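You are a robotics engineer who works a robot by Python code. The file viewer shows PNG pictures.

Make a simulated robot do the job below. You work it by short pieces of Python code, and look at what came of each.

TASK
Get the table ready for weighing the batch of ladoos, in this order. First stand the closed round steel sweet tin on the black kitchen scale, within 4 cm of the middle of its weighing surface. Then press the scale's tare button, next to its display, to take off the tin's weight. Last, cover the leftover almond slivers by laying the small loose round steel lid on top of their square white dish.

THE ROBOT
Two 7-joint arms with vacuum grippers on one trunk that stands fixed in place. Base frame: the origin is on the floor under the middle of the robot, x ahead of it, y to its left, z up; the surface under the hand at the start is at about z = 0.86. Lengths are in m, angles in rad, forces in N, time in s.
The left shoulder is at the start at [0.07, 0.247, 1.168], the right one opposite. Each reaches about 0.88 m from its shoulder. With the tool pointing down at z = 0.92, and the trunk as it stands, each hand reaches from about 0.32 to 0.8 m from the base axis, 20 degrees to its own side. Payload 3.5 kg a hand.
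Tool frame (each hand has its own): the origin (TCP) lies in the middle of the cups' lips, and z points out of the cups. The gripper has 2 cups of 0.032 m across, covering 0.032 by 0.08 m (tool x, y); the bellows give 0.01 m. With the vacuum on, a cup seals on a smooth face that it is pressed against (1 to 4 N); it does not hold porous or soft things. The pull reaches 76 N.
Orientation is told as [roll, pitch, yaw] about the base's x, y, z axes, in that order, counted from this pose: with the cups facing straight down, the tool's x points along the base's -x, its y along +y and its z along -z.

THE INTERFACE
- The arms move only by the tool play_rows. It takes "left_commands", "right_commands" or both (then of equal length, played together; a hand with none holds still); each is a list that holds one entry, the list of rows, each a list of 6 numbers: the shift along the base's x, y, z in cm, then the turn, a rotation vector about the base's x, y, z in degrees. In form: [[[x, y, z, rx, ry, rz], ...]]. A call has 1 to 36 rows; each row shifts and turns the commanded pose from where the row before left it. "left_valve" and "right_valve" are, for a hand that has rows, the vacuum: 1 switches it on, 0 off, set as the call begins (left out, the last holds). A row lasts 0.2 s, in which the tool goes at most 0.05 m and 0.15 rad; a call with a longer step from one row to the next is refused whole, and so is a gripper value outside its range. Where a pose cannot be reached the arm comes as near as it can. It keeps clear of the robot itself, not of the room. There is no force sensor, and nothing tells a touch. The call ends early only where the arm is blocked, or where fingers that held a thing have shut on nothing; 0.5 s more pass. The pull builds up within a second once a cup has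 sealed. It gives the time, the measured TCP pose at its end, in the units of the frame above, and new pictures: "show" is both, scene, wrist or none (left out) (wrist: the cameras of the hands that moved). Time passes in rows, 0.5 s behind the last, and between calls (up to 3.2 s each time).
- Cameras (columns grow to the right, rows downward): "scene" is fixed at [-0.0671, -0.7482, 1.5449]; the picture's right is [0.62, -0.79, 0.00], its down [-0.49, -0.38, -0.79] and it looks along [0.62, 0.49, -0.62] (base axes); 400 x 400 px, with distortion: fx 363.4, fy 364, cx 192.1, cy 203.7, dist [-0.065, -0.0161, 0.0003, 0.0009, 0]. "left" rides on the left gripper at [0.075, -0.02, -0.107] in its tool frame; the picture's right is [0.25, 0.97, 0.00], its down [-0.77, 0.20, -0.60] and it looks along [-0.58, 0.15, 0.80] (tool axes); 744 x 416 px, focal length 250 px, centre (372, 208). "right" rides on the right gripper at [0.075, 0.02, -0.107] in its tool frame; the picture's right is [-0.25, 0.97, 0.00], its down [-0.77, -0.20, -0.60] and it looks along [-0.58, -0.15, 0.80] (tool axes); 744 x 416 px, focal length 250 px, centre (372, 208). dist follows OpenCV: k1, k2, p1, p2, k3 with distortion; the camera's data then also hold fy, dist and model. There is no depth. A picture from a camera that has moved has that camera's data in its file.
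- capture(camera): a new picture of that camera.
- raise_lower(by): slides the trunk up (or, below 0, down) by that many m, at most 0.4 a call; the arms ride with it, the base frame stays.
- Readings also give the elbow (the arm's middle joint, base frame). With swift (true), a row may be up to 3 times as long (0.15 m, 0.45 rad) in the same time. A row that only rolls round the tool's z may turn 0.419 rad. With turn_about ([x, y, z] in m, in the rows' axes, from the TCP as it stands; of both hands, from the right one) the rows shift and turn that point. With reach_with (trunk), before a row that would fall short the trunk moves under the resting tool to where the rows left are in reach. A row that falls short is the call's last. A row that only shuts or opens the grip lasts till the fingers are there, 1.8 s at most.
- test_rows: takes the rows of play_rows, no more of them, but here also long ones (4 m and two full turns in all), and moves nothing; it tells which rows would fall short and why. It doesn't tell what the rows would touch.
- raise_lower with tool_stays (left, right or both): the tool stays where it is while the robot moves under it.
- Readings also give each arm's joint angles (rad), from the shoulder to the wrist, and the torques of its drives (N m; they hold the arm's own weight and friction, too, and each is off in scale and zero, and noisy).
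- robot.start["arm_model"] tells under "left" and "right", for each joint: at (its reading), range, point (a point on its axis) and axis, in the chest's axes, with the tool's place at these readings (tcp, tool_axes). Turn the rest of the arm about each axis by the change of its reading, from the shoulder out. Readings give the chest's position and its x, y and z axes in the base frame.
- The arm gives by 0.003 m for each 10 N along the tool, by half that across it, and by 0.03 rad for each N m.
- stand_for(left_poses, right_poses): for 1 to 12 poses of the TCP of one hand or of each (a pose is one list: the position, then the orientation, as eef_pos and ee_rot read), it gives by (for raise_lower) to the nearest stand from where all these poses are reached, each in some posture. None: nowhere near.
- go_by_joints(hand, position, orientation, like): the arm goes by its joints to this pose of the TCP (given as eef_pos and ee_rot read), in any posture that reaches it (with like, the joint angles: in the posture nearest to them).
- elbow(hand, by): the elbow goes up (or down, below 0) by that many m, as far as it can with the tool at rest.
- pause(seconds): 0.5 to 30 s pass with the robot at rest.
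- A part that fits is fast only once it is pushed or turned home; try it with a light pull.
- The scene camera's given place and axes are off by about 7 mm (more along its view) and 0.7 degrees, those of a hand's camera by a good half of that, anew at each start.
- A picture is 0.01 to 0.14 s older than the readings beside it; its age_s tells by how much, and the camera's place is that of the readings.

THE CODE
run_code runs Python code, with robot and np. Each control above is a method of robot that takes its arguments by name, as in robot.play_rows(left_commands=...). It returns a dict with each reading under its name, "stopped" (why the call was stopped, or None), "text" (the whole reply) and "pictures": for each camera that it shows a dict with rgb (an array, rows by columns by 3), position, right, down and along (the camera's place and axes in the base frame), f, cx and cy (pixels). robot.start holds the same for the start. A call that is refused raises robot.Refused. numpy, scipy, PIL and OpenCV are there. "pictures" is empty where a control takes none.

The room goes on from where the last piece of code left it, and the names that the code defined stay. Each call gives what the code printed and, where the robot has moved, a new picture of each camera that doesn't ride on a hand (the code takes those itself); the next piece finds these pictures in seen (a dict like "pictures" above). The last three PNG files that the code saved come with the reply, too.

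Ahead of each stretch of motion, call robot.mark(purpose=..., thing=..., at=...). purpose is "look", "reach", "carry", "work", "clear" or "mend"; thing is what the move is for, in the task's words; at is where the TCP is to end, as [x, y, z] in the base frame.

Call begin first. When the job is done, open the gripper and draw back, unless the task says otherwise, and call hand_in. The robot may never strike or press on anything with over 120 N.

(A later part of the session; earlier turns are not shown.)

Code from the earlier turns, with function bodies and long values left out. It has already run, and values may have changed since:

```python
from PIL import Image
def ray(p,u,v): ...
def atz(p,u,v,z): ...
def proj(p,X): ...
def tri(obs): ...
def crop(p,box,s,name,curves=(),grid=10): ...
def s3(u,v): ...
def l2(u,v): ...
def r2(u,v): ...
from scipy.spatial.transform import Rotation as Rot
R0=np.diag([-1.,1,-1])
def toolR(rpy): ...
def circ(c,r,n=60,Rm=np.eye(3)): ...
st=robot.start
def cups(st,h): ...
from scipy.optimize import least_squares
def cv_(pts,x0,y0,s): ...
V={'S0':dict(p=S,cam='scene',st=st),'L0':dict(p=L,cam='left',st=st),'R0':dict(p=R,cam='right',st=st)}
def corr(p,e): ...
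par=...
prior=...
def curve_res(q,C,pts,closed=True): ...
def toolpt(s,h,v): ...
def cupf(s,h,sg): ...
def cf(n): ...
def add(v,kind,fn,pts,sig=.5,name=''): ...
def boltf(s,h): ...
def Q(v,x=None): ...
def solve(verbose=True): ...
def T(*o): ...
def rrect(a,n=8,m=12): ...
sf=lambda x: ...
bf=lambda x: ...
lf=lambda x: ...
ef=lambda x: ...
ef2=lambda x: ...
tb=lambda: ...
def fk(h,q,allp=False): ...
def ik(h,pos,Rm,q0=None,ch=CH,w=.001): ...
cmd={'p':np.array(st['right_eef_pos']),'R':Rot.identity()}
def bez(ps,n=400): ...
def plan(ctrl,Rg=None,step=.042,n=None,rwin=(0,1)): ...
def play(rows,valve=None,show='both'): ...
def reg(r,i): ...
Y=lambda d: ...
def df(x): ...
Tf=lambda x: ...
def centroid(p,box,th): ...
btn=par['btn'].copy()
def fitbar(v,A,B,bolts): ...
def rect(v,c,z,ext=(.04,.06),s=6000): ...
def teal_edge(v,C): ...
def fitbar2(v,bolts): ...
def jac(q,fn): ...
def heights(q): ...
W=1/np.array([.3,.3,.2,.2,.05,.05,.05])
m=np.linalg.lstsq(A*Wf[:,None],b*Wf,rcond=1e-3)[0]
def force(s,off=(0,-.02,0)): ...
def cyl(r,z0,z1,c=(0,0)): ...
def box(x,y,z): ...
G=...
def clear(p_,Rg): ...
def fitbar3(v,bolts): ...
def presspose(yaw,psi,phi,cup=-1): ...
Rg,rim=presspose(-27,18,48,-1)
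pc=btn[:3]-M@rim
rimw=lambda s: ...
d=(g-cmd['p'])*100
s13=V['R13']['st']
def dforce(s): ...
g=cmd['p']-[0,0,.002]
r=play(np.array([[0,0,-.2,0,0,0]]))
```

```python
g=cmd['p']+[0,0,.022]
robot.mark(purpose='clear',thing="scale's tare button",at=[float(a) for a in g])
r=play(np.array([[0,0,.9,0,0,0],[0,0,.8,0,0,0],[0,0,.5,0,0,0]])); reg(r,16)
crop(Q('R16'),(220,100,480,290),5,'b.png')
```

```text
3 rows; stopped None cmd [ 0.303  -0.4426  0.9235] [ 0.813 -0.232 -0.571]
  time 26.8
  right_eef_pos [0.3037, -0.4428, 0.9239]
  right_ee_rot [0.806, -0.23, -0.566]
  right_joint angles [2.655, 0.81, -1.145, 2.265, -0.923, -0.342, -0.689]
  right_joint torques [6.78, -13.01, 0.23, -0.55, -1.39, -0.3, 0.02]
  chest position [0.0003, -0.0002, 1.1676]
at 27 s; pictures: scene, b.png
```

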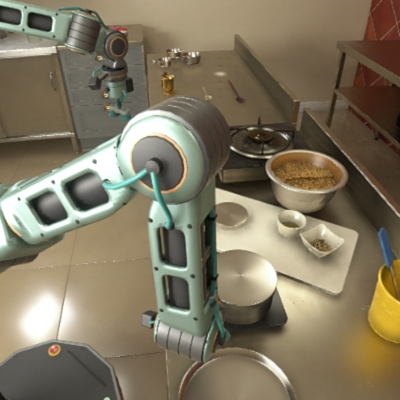

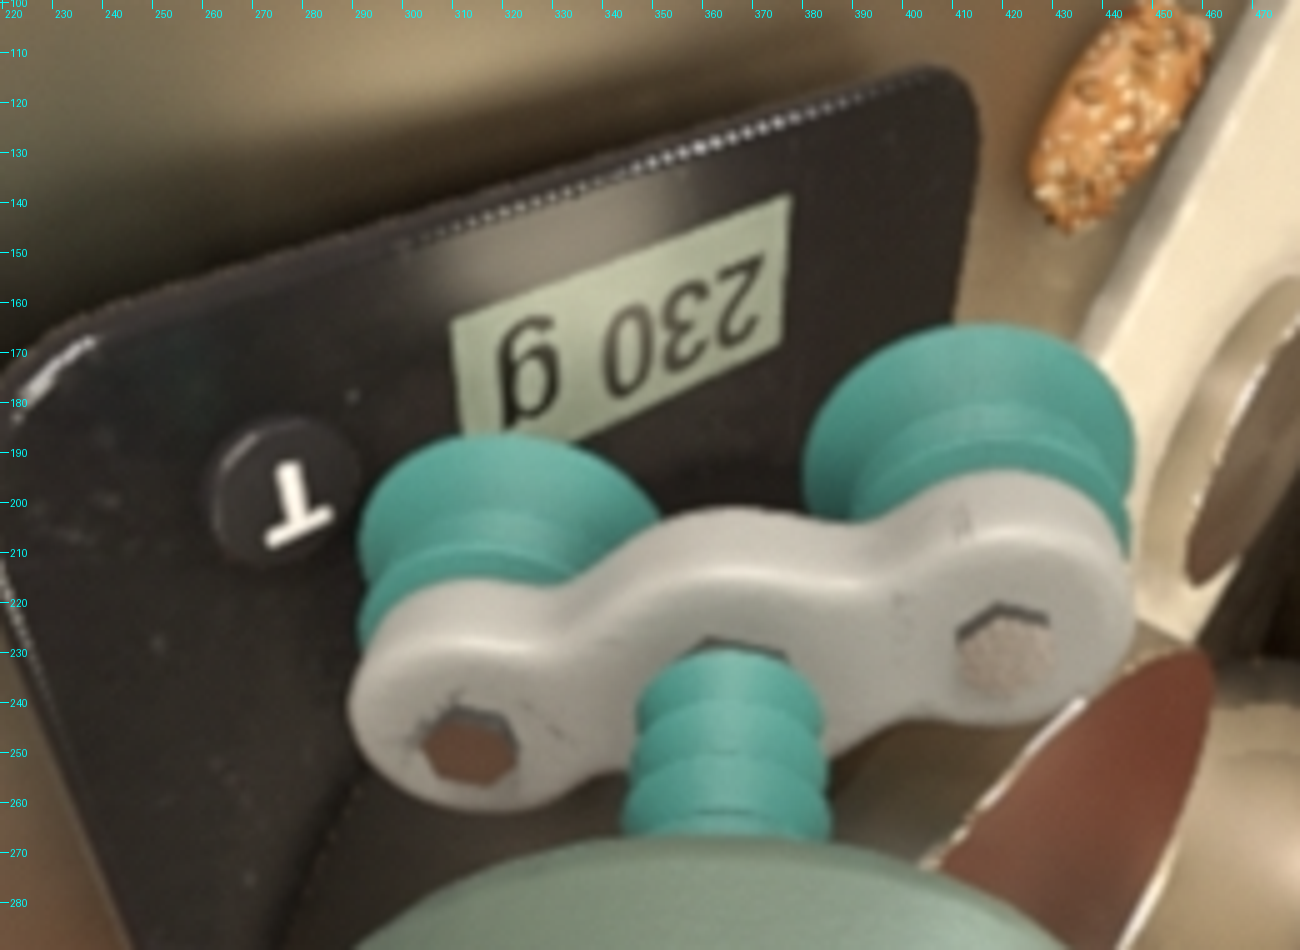

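```python
r=robot.pause(seconds=2.0); reg(r,17)
crop(Q('R17'),(220,100,480,290),5,'b.png')
crop(Q('R17'),(0,0,744,416),2,'a.png',grid=50)
```

```text
at 29 s; pictures: scene, b.png, a.png
```

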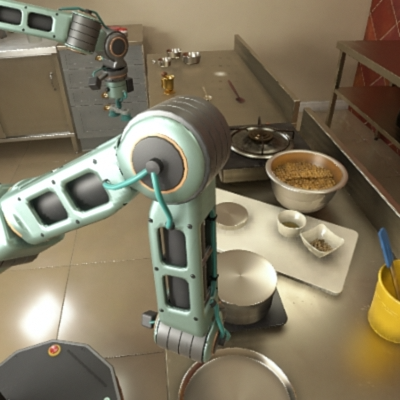

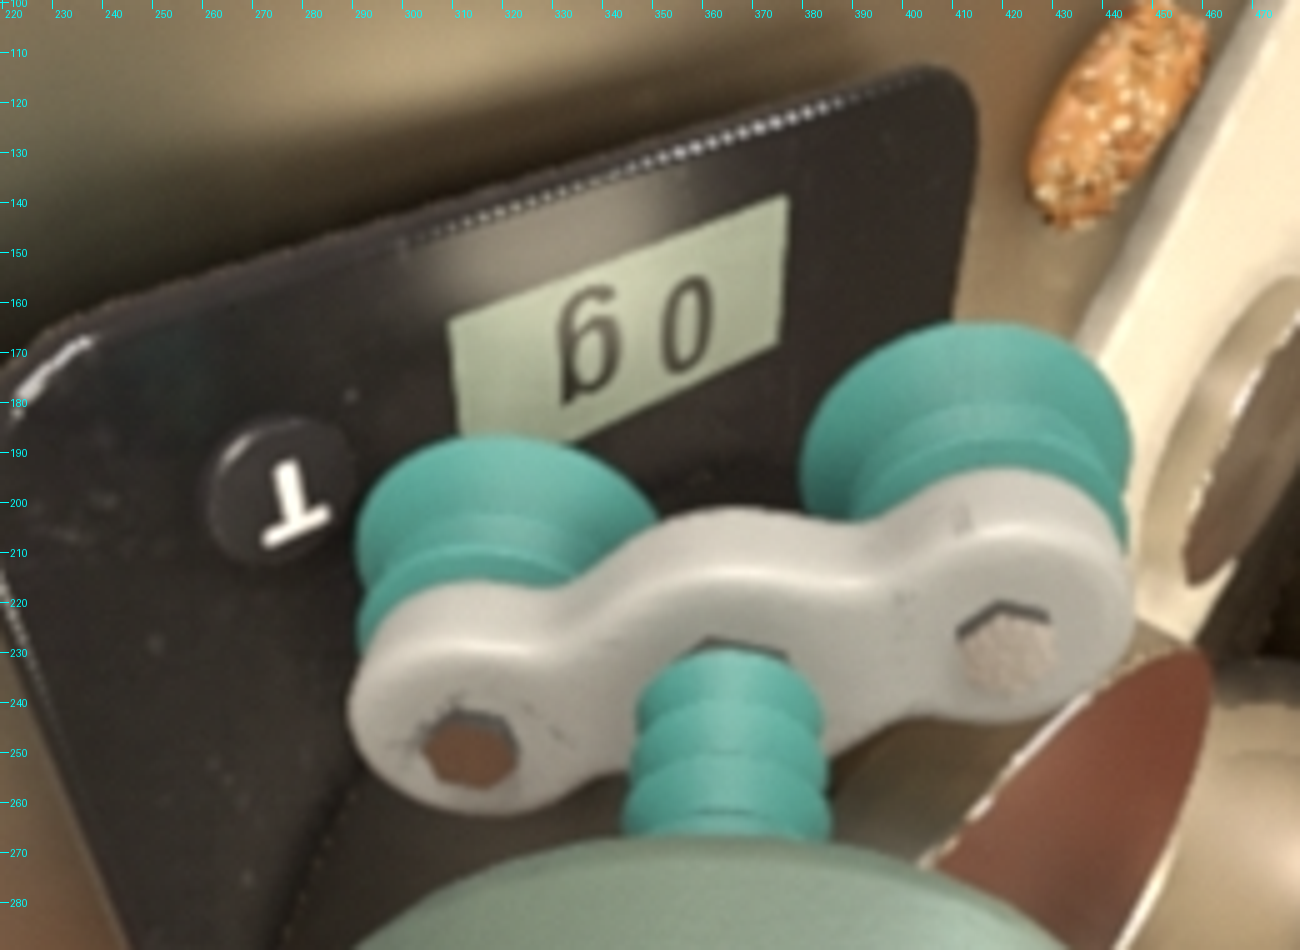

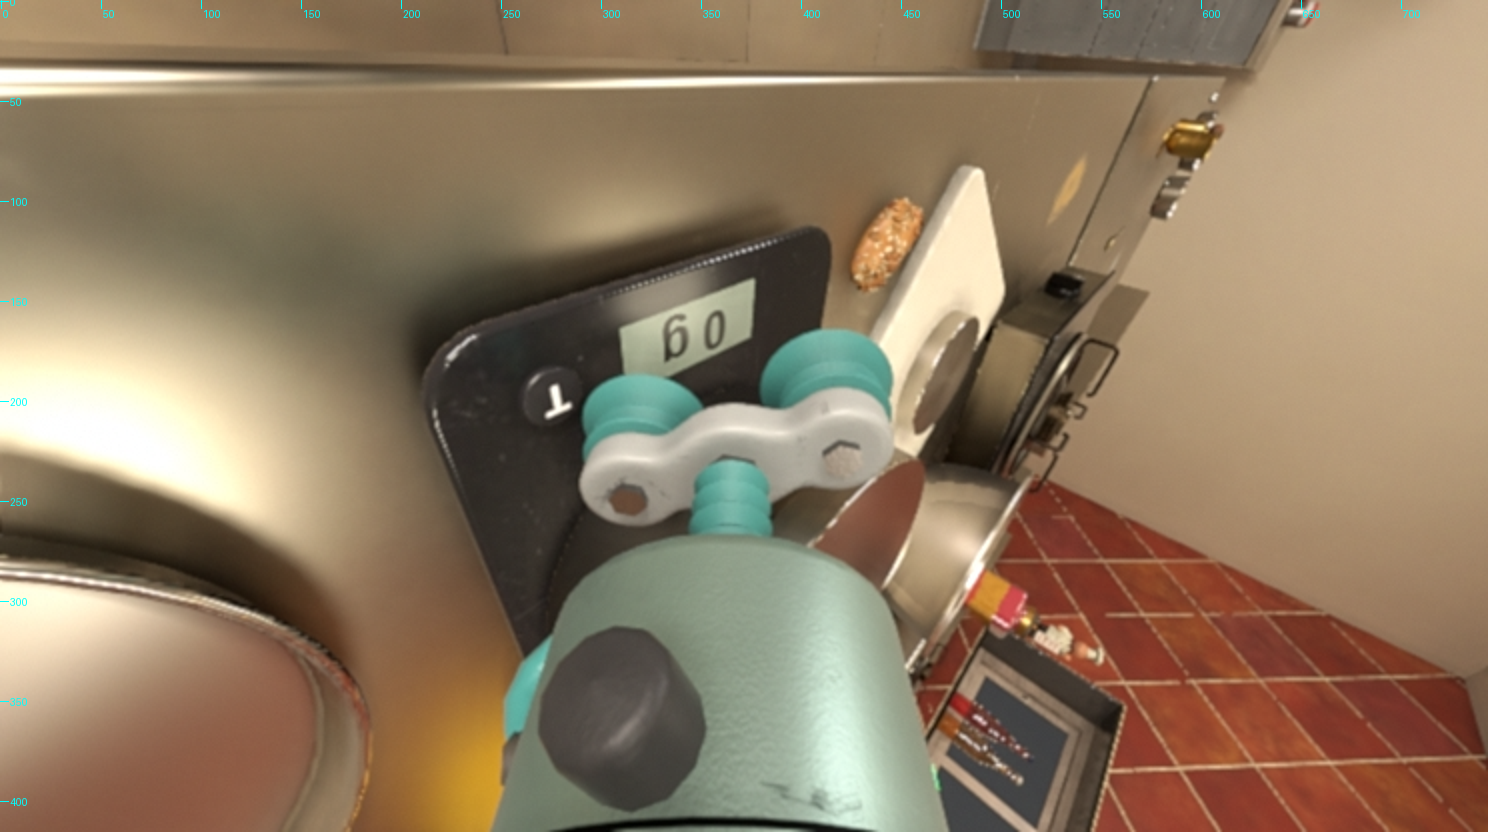

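```python
def dishrim(x):
    a=x['dish'] # x,y,zmid,yaw,half,rc,rise,bulge
    c=rrect([0,0,0,0,a[4],a[4],abs(a[5])],10,20)
    t=np.minimum(abs(c[:,0]),abs(c[:,1]))/np.maximum(abs(c[:,0]),abs(c[:,1]))
    rr=np.hypot(c[:,0],c[:,1]); u=(rr-rr.min())/(rr.max()-rr.min())
    c[:,:2]*=(1+a[7]/a[4]*(1-u))[:,None]; c[:,2]=a[6]*u
    return c@Rot.from_euler('z',a[3]).as_matrix().T+a[:3]
par['dish']=np.array([.656,-.583,.91,-.36,.041,.007,.006,0.])
prior['dish']=(par['dish'].copy(),np.array([.05,.05,.05,.5,.02,.003,.01,.003]))
add('R4','c',dishrim,cv_([(128,515),(190,543),(260,560),(340,590),(460,617),(560,668),(650,727),(725,772),(790,742),(860,688),(950,620),(1010,588),(1055,570),(1000,497),(900,415),(760,345),(600,285),(450,258),(370,275),(290,335),(205,398),(145,462)],125,245,9),.7,'dish')
add('S4','c',dishrim,cv_([(180,345),(280,297),(400,248),(490,190),(565,157),(625,178),(680,242),(780,322),(880,395),(950,415),(983,470),(930,535),(810,615),(660,690),(530,670),(420,590),(300,480),(230,405)],290,215,18),.4,'dish')
par['bowl']=np.array([.67,-.49,.912,.036])
add('R4','c',cf('bowl'),cv_([(1250,630),(1150,635),(1070,670),(1032,740),(1060,815),(1150,872)],125,245,9),.7,'bowl')
add('S0','c',cf('bowl'),cv_([(160,235),(190,170),(290,128),(400,138),(500,190),(535,265),(500,345),(400,375),(260,355),(190,300)],265,200,13),.4,'bowl')
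solve(False)
for k in('dish','bowl','lid','board'):print(k,par[k].round(4))
D=dishrim(par);print('half diag',np.linalg.norm(D[:,:2]-par['dish'][:2],axis=1).max(),D[:,2].max(),'dist bowl',np.linalg.norm(par['dish'][:2]-par['bowl'][:2]))
crop(Q('R4'),(125,245,285,355),8,'a.png',[D,cf('bowl')(par)])
crop(Q('S4'),(270,200,355,265),14,'b.png',[D,cf('bowl')(par)])
crop(Q('R5'),(105,255,285,365),7,'c.png',[D,cf('bowl')(par)])
# big bowl rim
par['big']=np.array([.82,-.45,.98,.125])
add('S0','c',cf('big'),cv_([(797,497),(830,460),(900,449),(990,472),(1043,525),(1010,570),(930,579),(840,553)],0,0,3),.7,'big')
add('L0','c',cf('big'),cv_([(5,336),(130,385),(230,460),(262,525),(190,568),(60,530)],0,0,2),1,'big')
add('R0','c',cf('big'),cv_([(800,527),(870,514),(945,535),(972,580),(940,625)],0,0,2),1,'big')
solve(False);print(par['big'].round(3),par['dish'].round(4),par['lid'].round(4))
```

```text
dish [ 0.6531 -0.5845  0.9141 -0.3626  0.0417  0.0098  0.0057  0.0003]
bowl [ 0.6747 -0.4899  0.9169  0.0392]
lid [ 0.6243 -0.3239  0.8865  0.054 ]
board [ 0.6334 -0.437   0.872  -1.4164  0.2291  0.1238  0.0175]
half diag 0.05492081122844358 0.9197430352055458 dist bowl 0.09698425041884601
[ 0.839 -0.445  0.971  0.117] [ 0.6528 -0.5845  0.9142 -0.3627  0.0417  0.0098  0.0057  0.0003] [ 0.6242 -0.3241  0.8867  0.054 ]
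at 29 s; pictures: a.png, b.png, c.png
```

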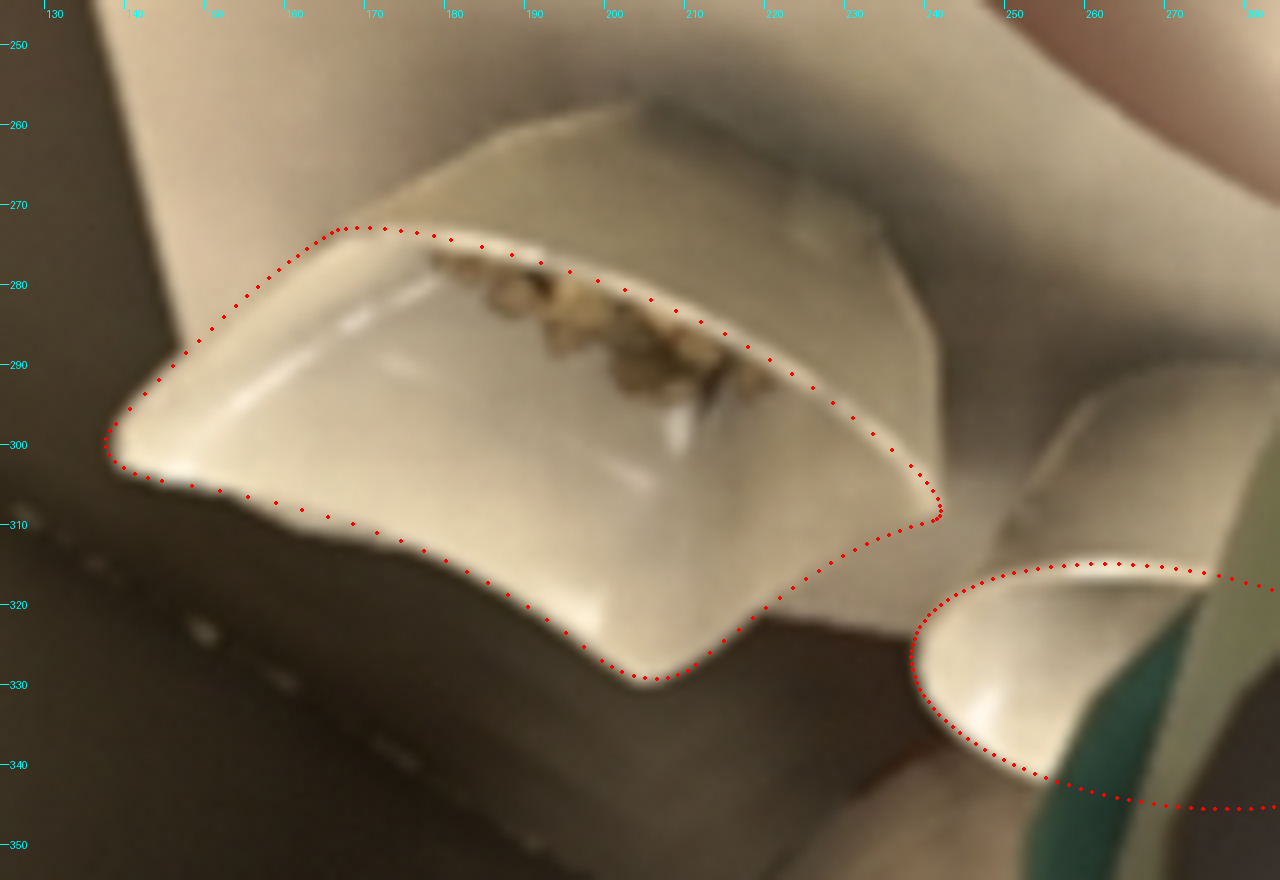

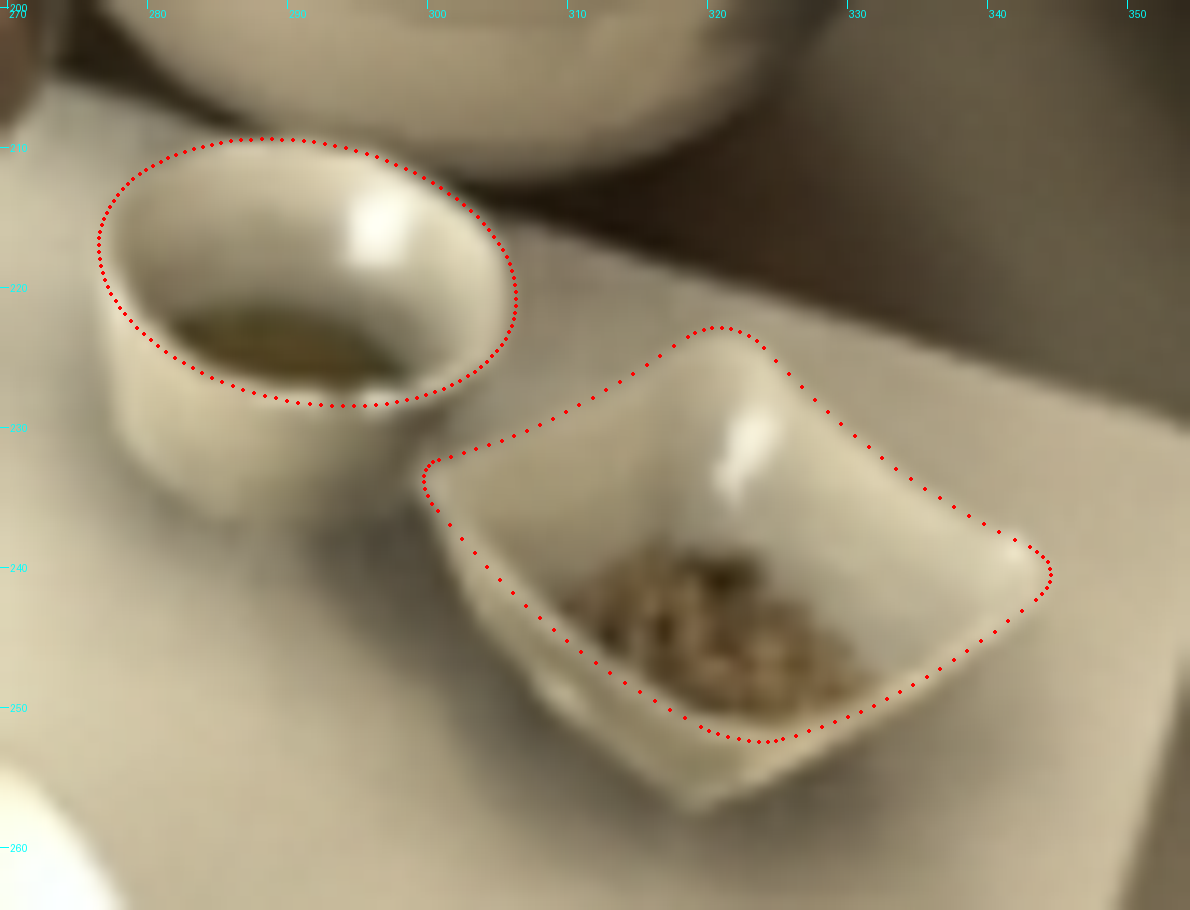

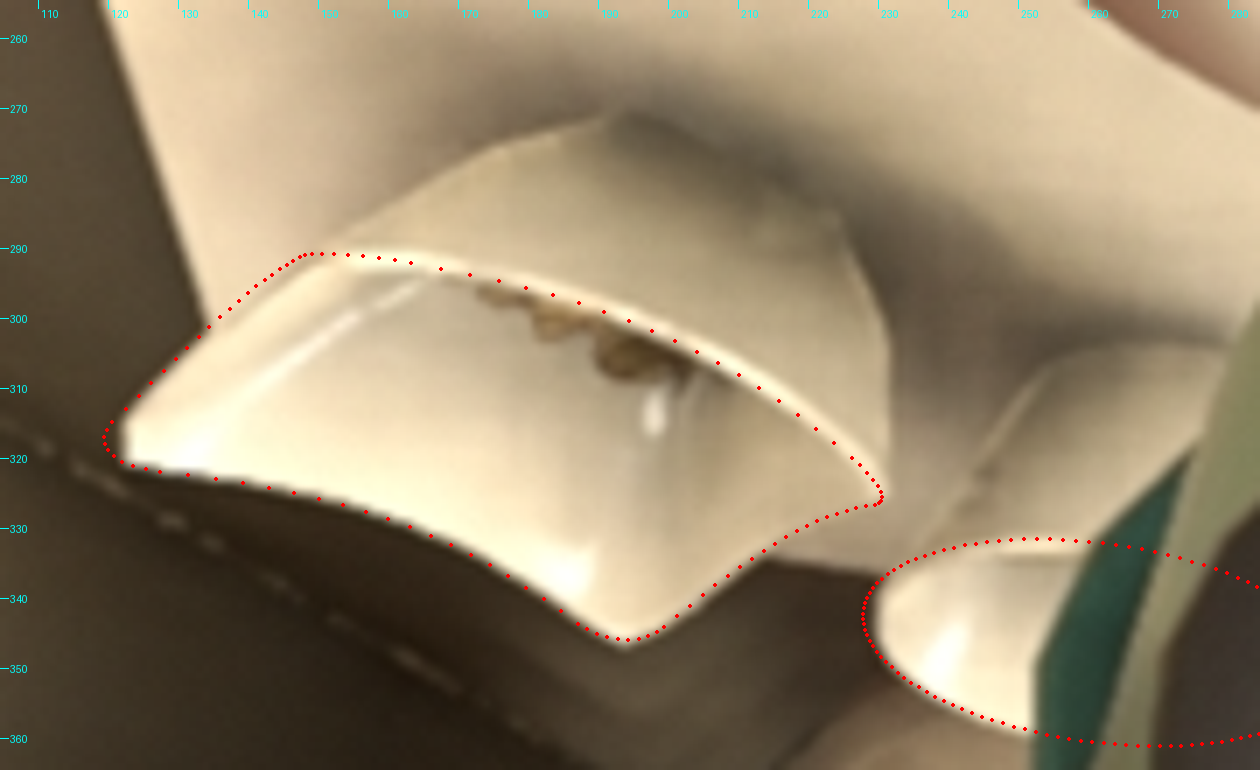

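```python
lid=par['lid'].copy()
rows=plan([[.30,-.39,1.0],[.45,-.32,1.01],[lid[0],lid[1],.99],[lid[0],lid[1],.915]],Y(-27),rwin=(.0,.8))
p_=cmd['p'].copy();Rr=cmd['R']; ok=True
for a in rows:
    p_=p_+a[:3]/100;Rr=Rot.from_rotvec(np.radians(a[3:]))*Rr
    cl=min(clear(p_,Rr).values()); lo=(p_+G['cups']@(Rr.as_matrix()@R0).T)[:,2].min()
    print(p_.round(3),cl,lo.round(3)); ok&=cl>.015 and lo>.893
assert ok
robot.mark(purpose='reach',thing='small loose round steel lid',at=[float(a) for a in lid[:3]])
r=play(rows); reg(r,18)
crop(Q('R18'),(0,0,744,416),2,'a.png',[cf('lid')(par),dishrim(par),cf('bowl')(par)],grid=50)
crop(Q('R18'),(250,50,490,280),5,'b.png')
crop(Q('L18'),(0,0,280,250),4,'c.png',[cf('lid')(par)]+cups(r,'right'))
```

```text
[ 0.303 -0.439  0.928] 0.017 0.9
[ 0.306 -0.429  0.941] 0.019 0.914
[ 0.318 -0.412  0.959] 0.019 0.934
[ 0.345 -0.391  0.976] 0.017 0.953
[ 0.379 -0.373  0.985] 0.024 0.966
[ 0.415 -0.359  0.99 ] 0.036 0.975
[ 0.452 -0.348  0.991] 0.053 0.979
[ 0.49  -0.339  0.989] 0.074 0.981
[ 0.527 -0.332  0.983] 0.098 0.979
[ 0.565 -0.327  0.973] 0.124 0.972
[ 0.599 -0.325  0.956] 0.151 0.956
[ 0.618 -0.324  0.936] 0.166 0.936
[ 0.624 -0.324  0.921] 0.171 0.921
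[ 0.624 -0.324  0.915] 0.171 0.915
14 rows; stopped None cmd [ 0.6242 -0.3241  0.915 ] [ 0.     0.    -0.471]
  time 32.2
  right_eef_pos [0.6238, -0.3225, 0.9162]
  right_ee_rot [-0.002, 0.003, -0.468]
  right_joint angles [2.098, -0.058, -0.403, 1.396, -0.489, -0.684, 0.628]
  right_joint torques [22.5, -0.87, -2.64, -5.05, -0.14, 0.04, -0.04]
  chest position [0.0003, 0.0002, 1.1677]
at 32 s; pictures: scene, a.png, b.png, c.png
```

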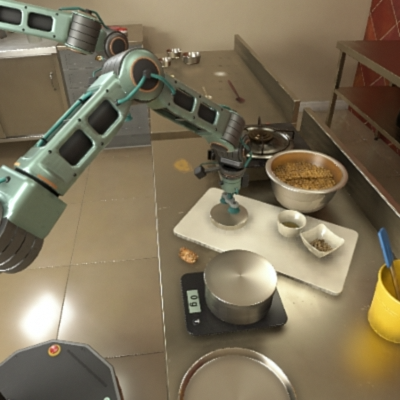

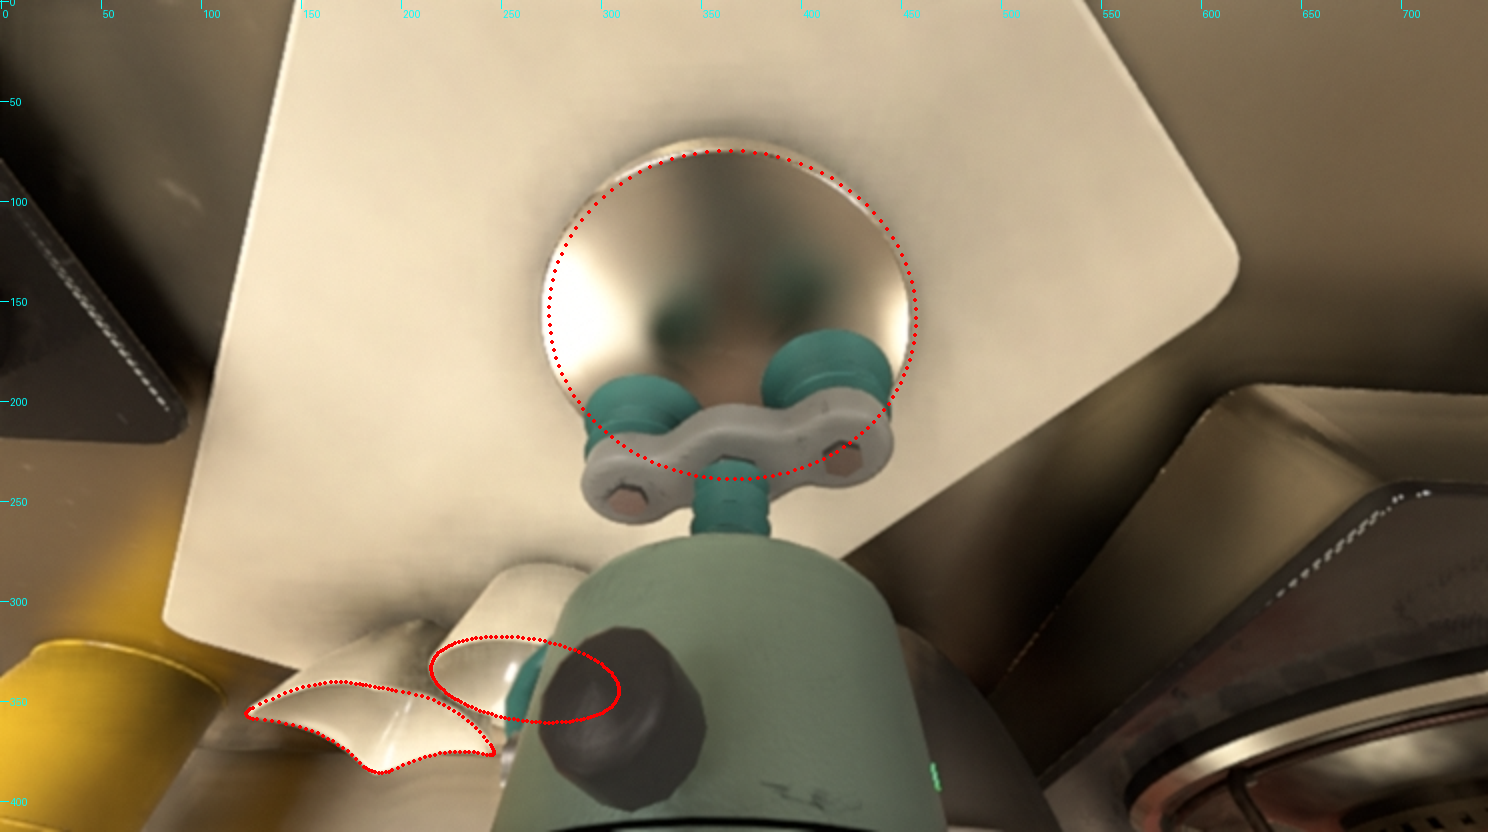

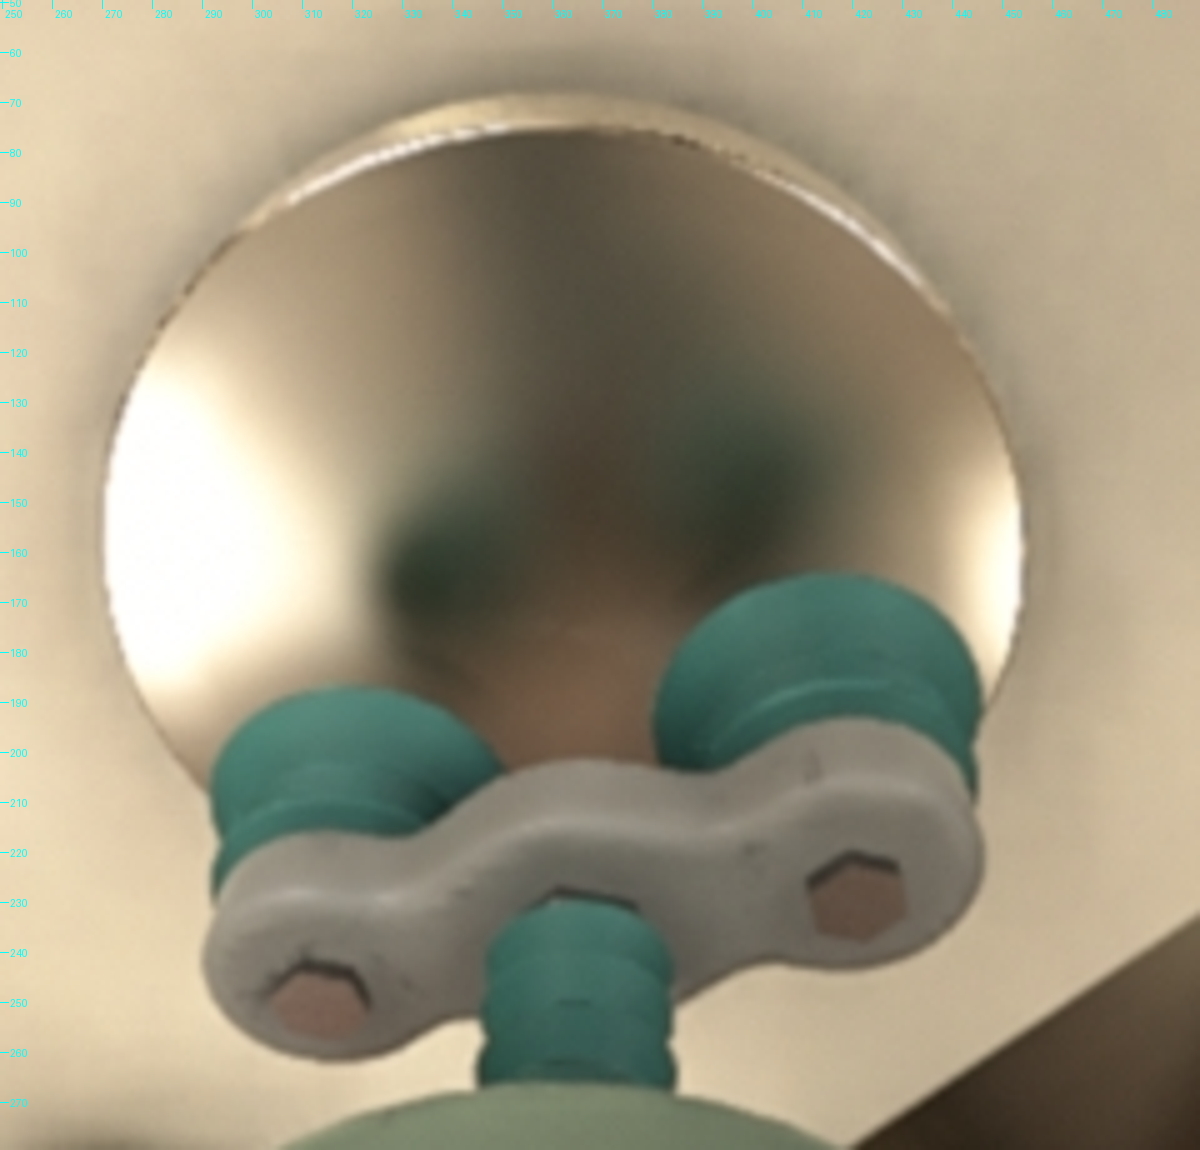

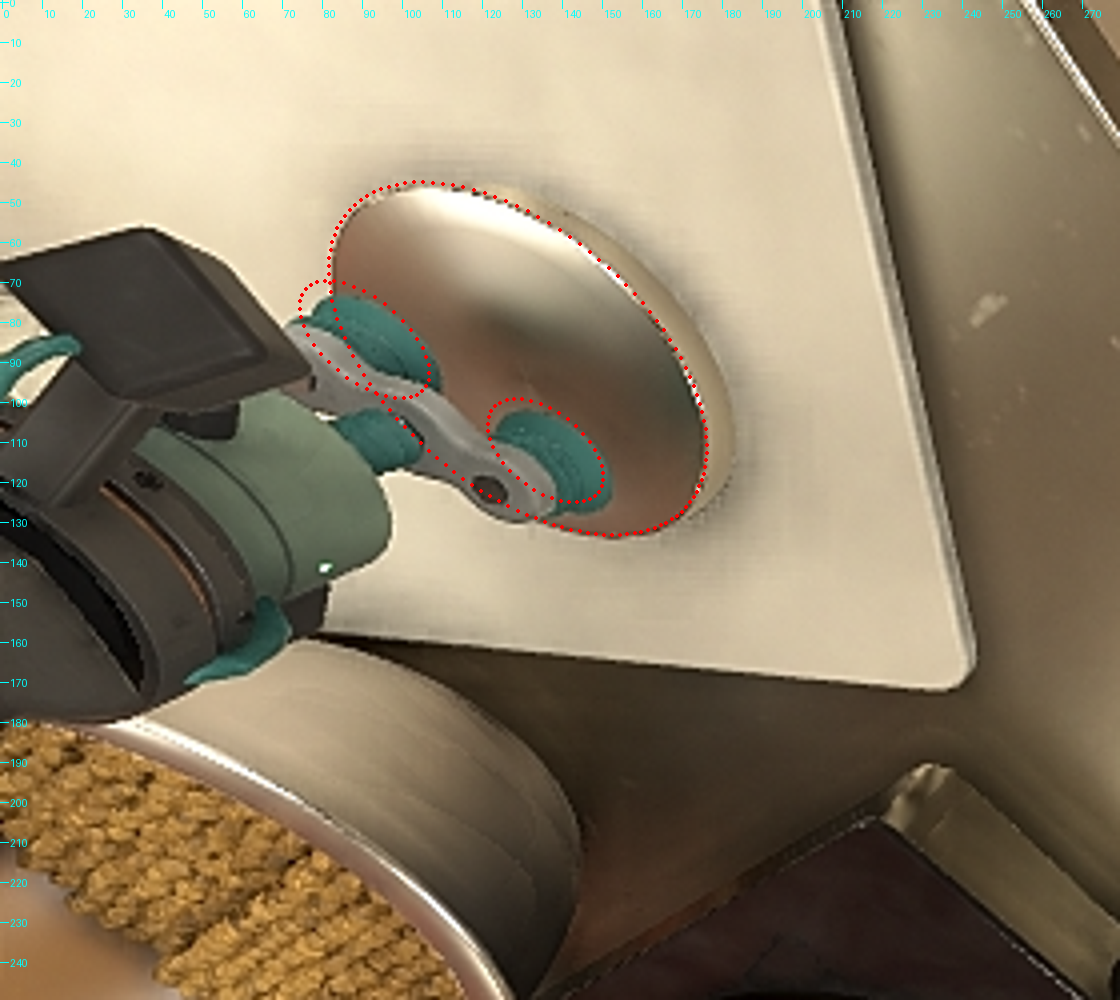

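```python
def lid_in_tool(pts,fixr=.054):
    q=Q('R0');t=np.array(st['right_eef_pos']);Rt=toolR(st['right_ee_rot'])
    e=least_squares(lambda e:curve_res(q,circ(t+Rt@e,fixr,120,Rt),pts),[0,0,.01],x_scale=.003,loss='soft_l1');return e.x,np.sqrt(np.mean(e.fun**2))
e,rms=lid_in_tool(cv_([(205,790),(140,690),(104,540),(120,410),(190,290),(290,203),(400,148),(540,124),(680,140),(800,192),(900,265),(985,380),(1025,530),(1010,650)],250,50,5))
print(e,rms,toolR(r['right_ee_rot'])@e)
r=play(plan([[lid[0]-.0005,lid[1]-.001,lid[2]-.0035]],n=4),valve=1); reg(r,19)
print(force(r,(0,0,0)))
crop(Q('R19'),(0,0,744,416),2,'a.png',[cf('lid')(par),dishrim(par),cf('bowl')(par)],grid=50)
crop(Q('R19'),(240,50,500,290),5,'b.png')
crop(Q('R18'),(105,295,275,400),8,'c.png')
```

```text
[ 0.00116544 -0.00238291  0.027986  ] 0.2822046110874949 [-0.00221522 -0.00161303 -0.02797756]
4 rows; stopped None cmd [ 0.6237 -0.3251  0.8832] [ 0.     0.    -0.471]
  time 33.4
  right_eef_pos [0.6256, -0.3258, 0.8888]
  right_ee_rot [-0.001, -0.001, -0.468]
  right_joint angles [2.04, -0.047, -0.396, 1.374, -0.473, -0.644, 0.62]
  right_joint torques [-24.3, 2.57, 4.79, 13.75, 0.14, 0.1, -0.07]
  chest position [-0.001, 0.0014, 1.1678]
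[-0.66471033  0.74182594 85.09865403]
at 33 s; pictures: scene, a.png, b.png, c.png
```

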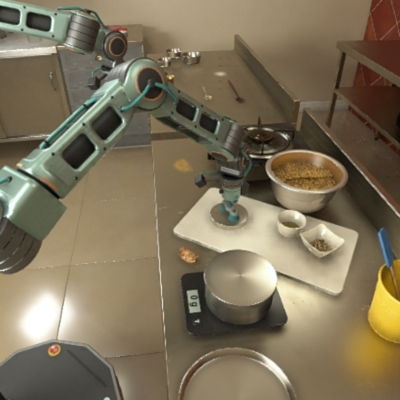

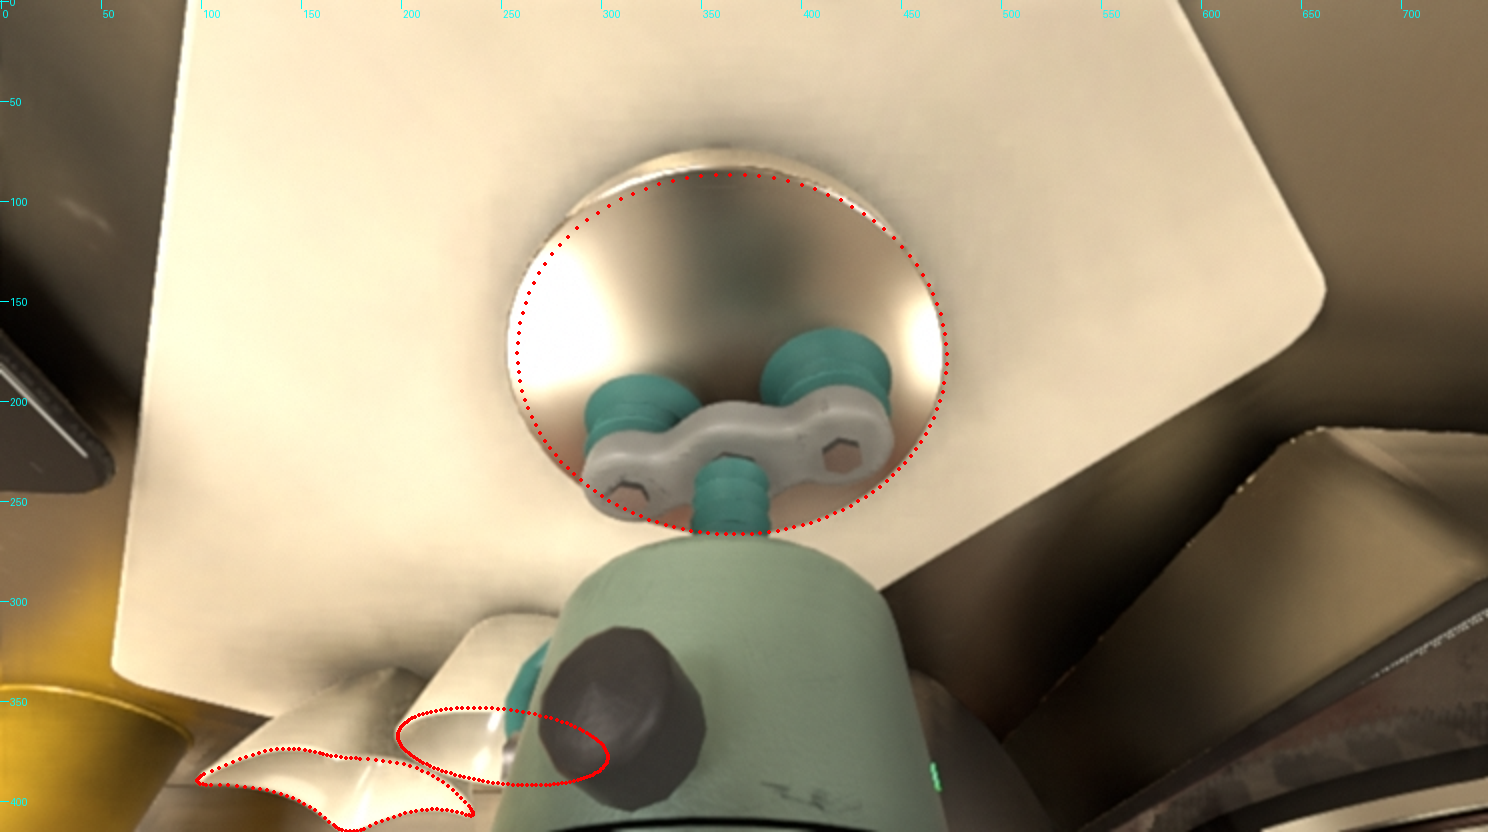

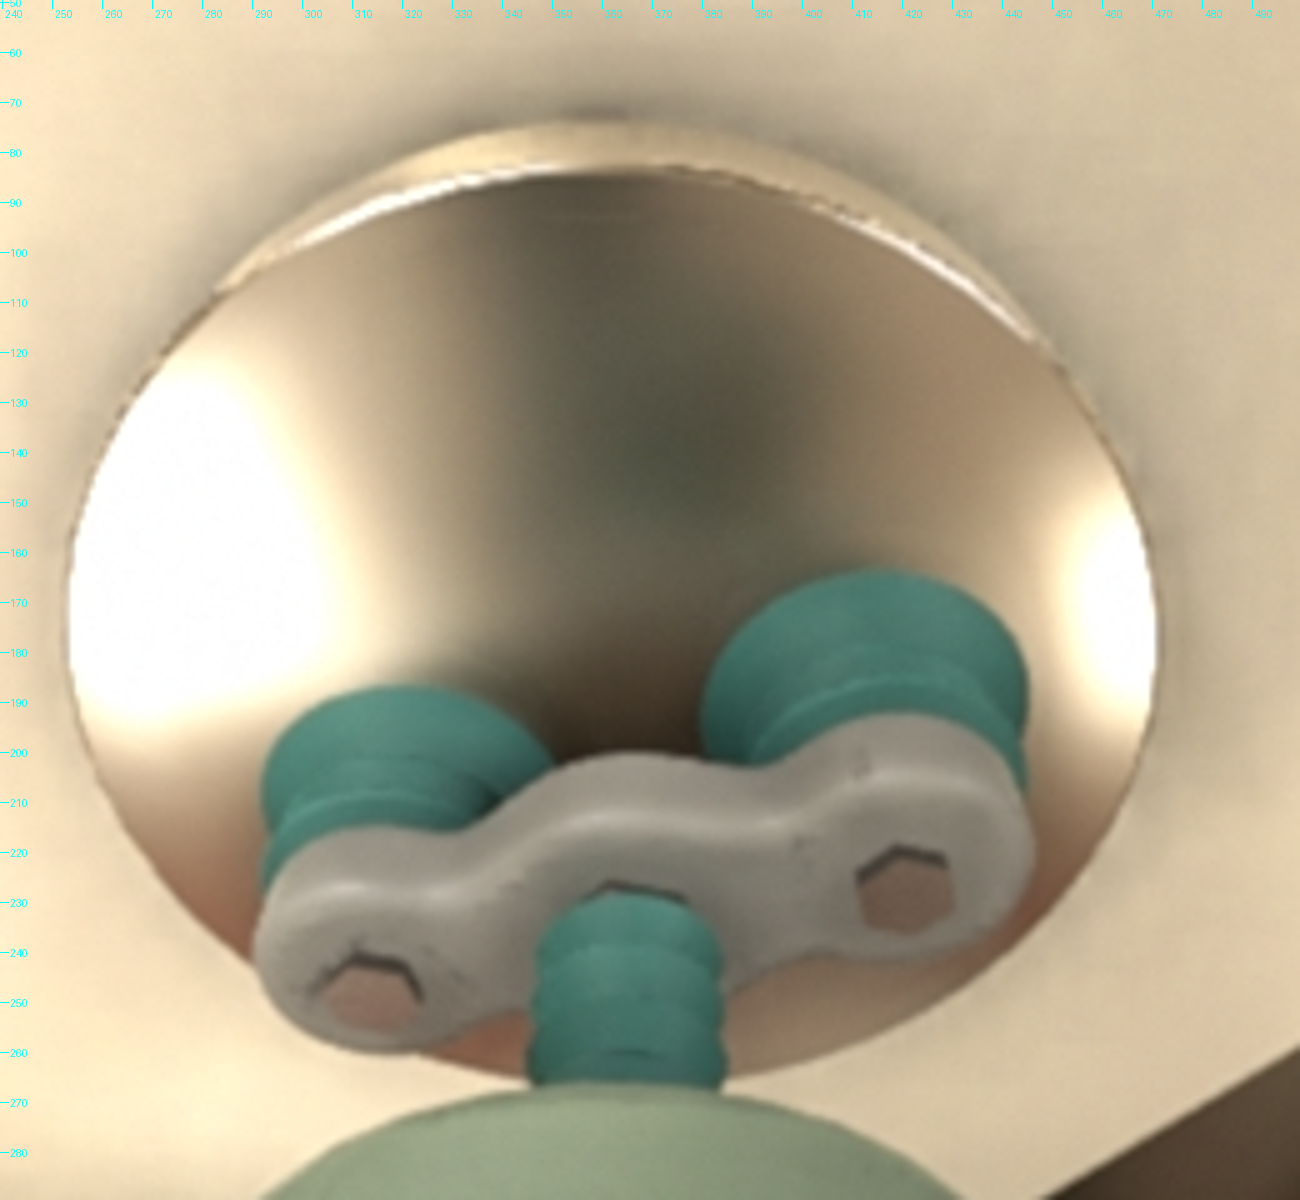

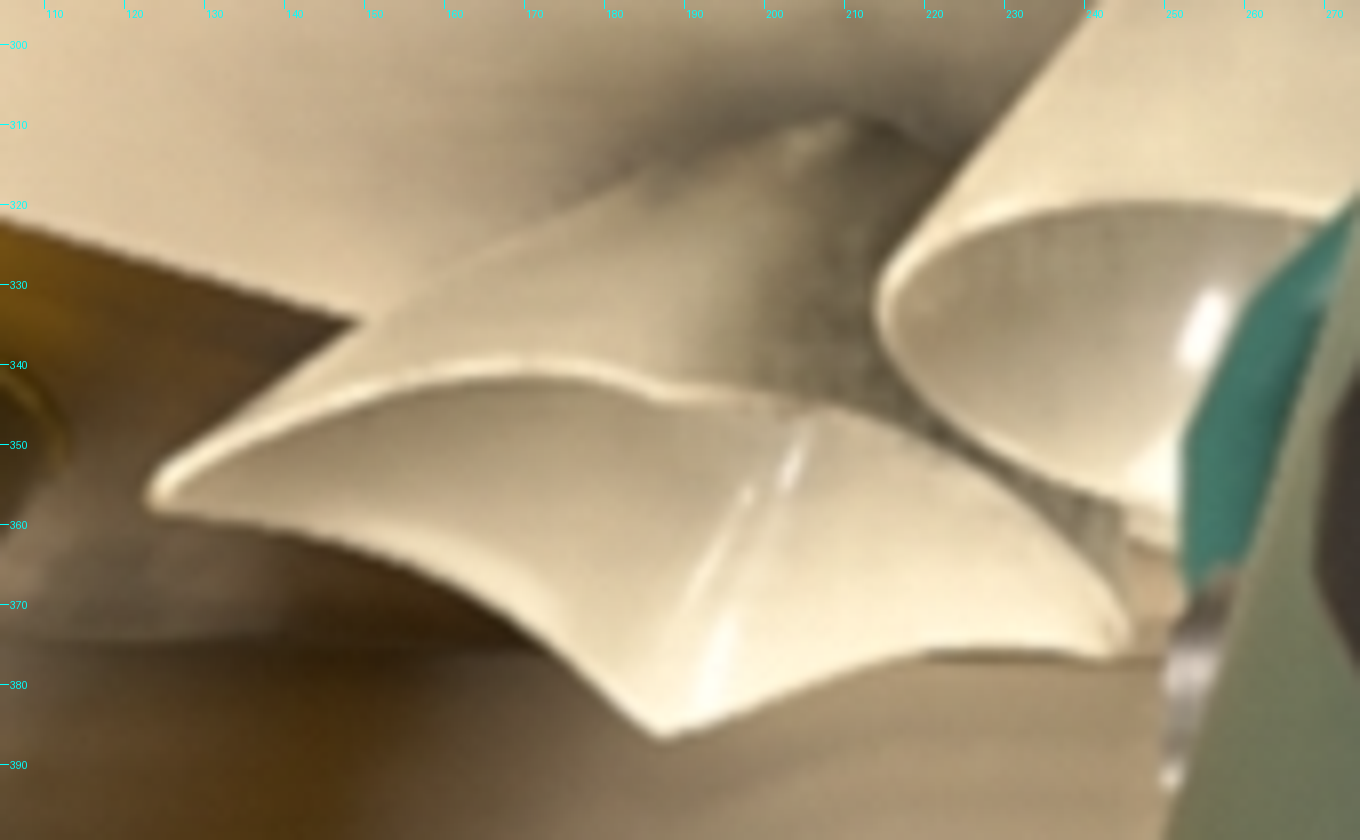

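```python
e,rms=lid_in_tool(cv_([(250,965),(160,875),(95,765),(67,620),(90,480),(165,355),(290,245),(420,190),(570,165),(720,174),(860,220),(990,302),(1090,415),(1148,550),(1157,680),(1110,830),(990,970),(880,1035),(740,1078),(470,1067)],240,50,5))
print(e,rms)
add('R18','c',dishrim,cv_([(145,500),(200,450),(330,395),(520,366),(660,392),(820,408),(960,450),(1060,530),(1128,625),(1100,657),(990,646),(880,657),(760,705),(665,740),(560,655),(440,577),(300,527),(190,514)],105,295,8),.8,'dish')
solve(False);print(par['dish'].round(4))
dish=par['dish'].copy()
off=(Y(-27).as_matrix()@R0@e)[:2]
g=dish[:2]-off; print(off,g)
rows=plan([[lid[0],lid[1],.99],[.628,-.40,.99],[g[0]-.004,g[1]+.015,1.0],[g[0],g[1],.953]],step=.036)
print((cmd['p']+np.cumsum(rows[:,:3],0)/100).round(3))
robot.mark(purpose='carry',thing='small loose round steel lid',at=[float(g[0]),float(g[1]),.935])
r=play(rows); reg(r,20); print(force(r,(0,0,0)))
crop(Q('R20'),(0,0,744,416),2,'a.png',[dishrim(par),cf('bowl')(par)],grid=50)
crop(Q('R20'),(220,30,620,290),4,'b.png')
crop(Q('S20'),(270,190,360,270),14,'c.png')
```

```text
[ 0.00267441 -0.00114327  0.00123017] 0.25333350662309106
[ 0.6531 -0.5842  0.9136 -0.3703  0.0417  0.0093  0.0064  0.0007]
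[-0.00290195  0.0001955 ] [ 0.65601361 -0.58441034]
[[ 0.624 -0.325  0.888]
 [ 0.624 -0.326  0.904]
 [ 0.624 -0.333  0.929]
 [ 0.626 -0.352  0.956]
 [ 0.629 -0.382  0.972]
 [ 0.633 -0.414  0.981]
 [ 0.637 -0.447  0.985]
 [ 0.641 -0.481  0.986]
 [ 0.645 -0.514  0.984]
 [ 0.65  -0.547  0.978]
 [ 0.654 -0.571  0.968]
 [ 0.656 -0.582  0.958]
 [ 0.656 -0.584  0.953]]
13 rows; stopped None cmd [ 0.656  -0.5844  0.953 ] [ 0.     0.    -0.471]
  time 36.5
  right_eef_pos [0.6559, -0.5842, 0.9525]
  right_ee_rot [-0.002, 0.0, -0.468]
  right_joint angles [1.803, 0.529, -0.276, 0.485, -0.508, -1.251, 0.382]
  right_joint torques [-20.97, 2.81, -1.16, 16.54, -0.04, 0.02, -0.01]
  chest position [0.0003, -0.0014, 1.1671]
[ 0.05033912 -0.07291646 74.14443145]
at 36 s; pictures: scene, a.png, b.png, c.png
```

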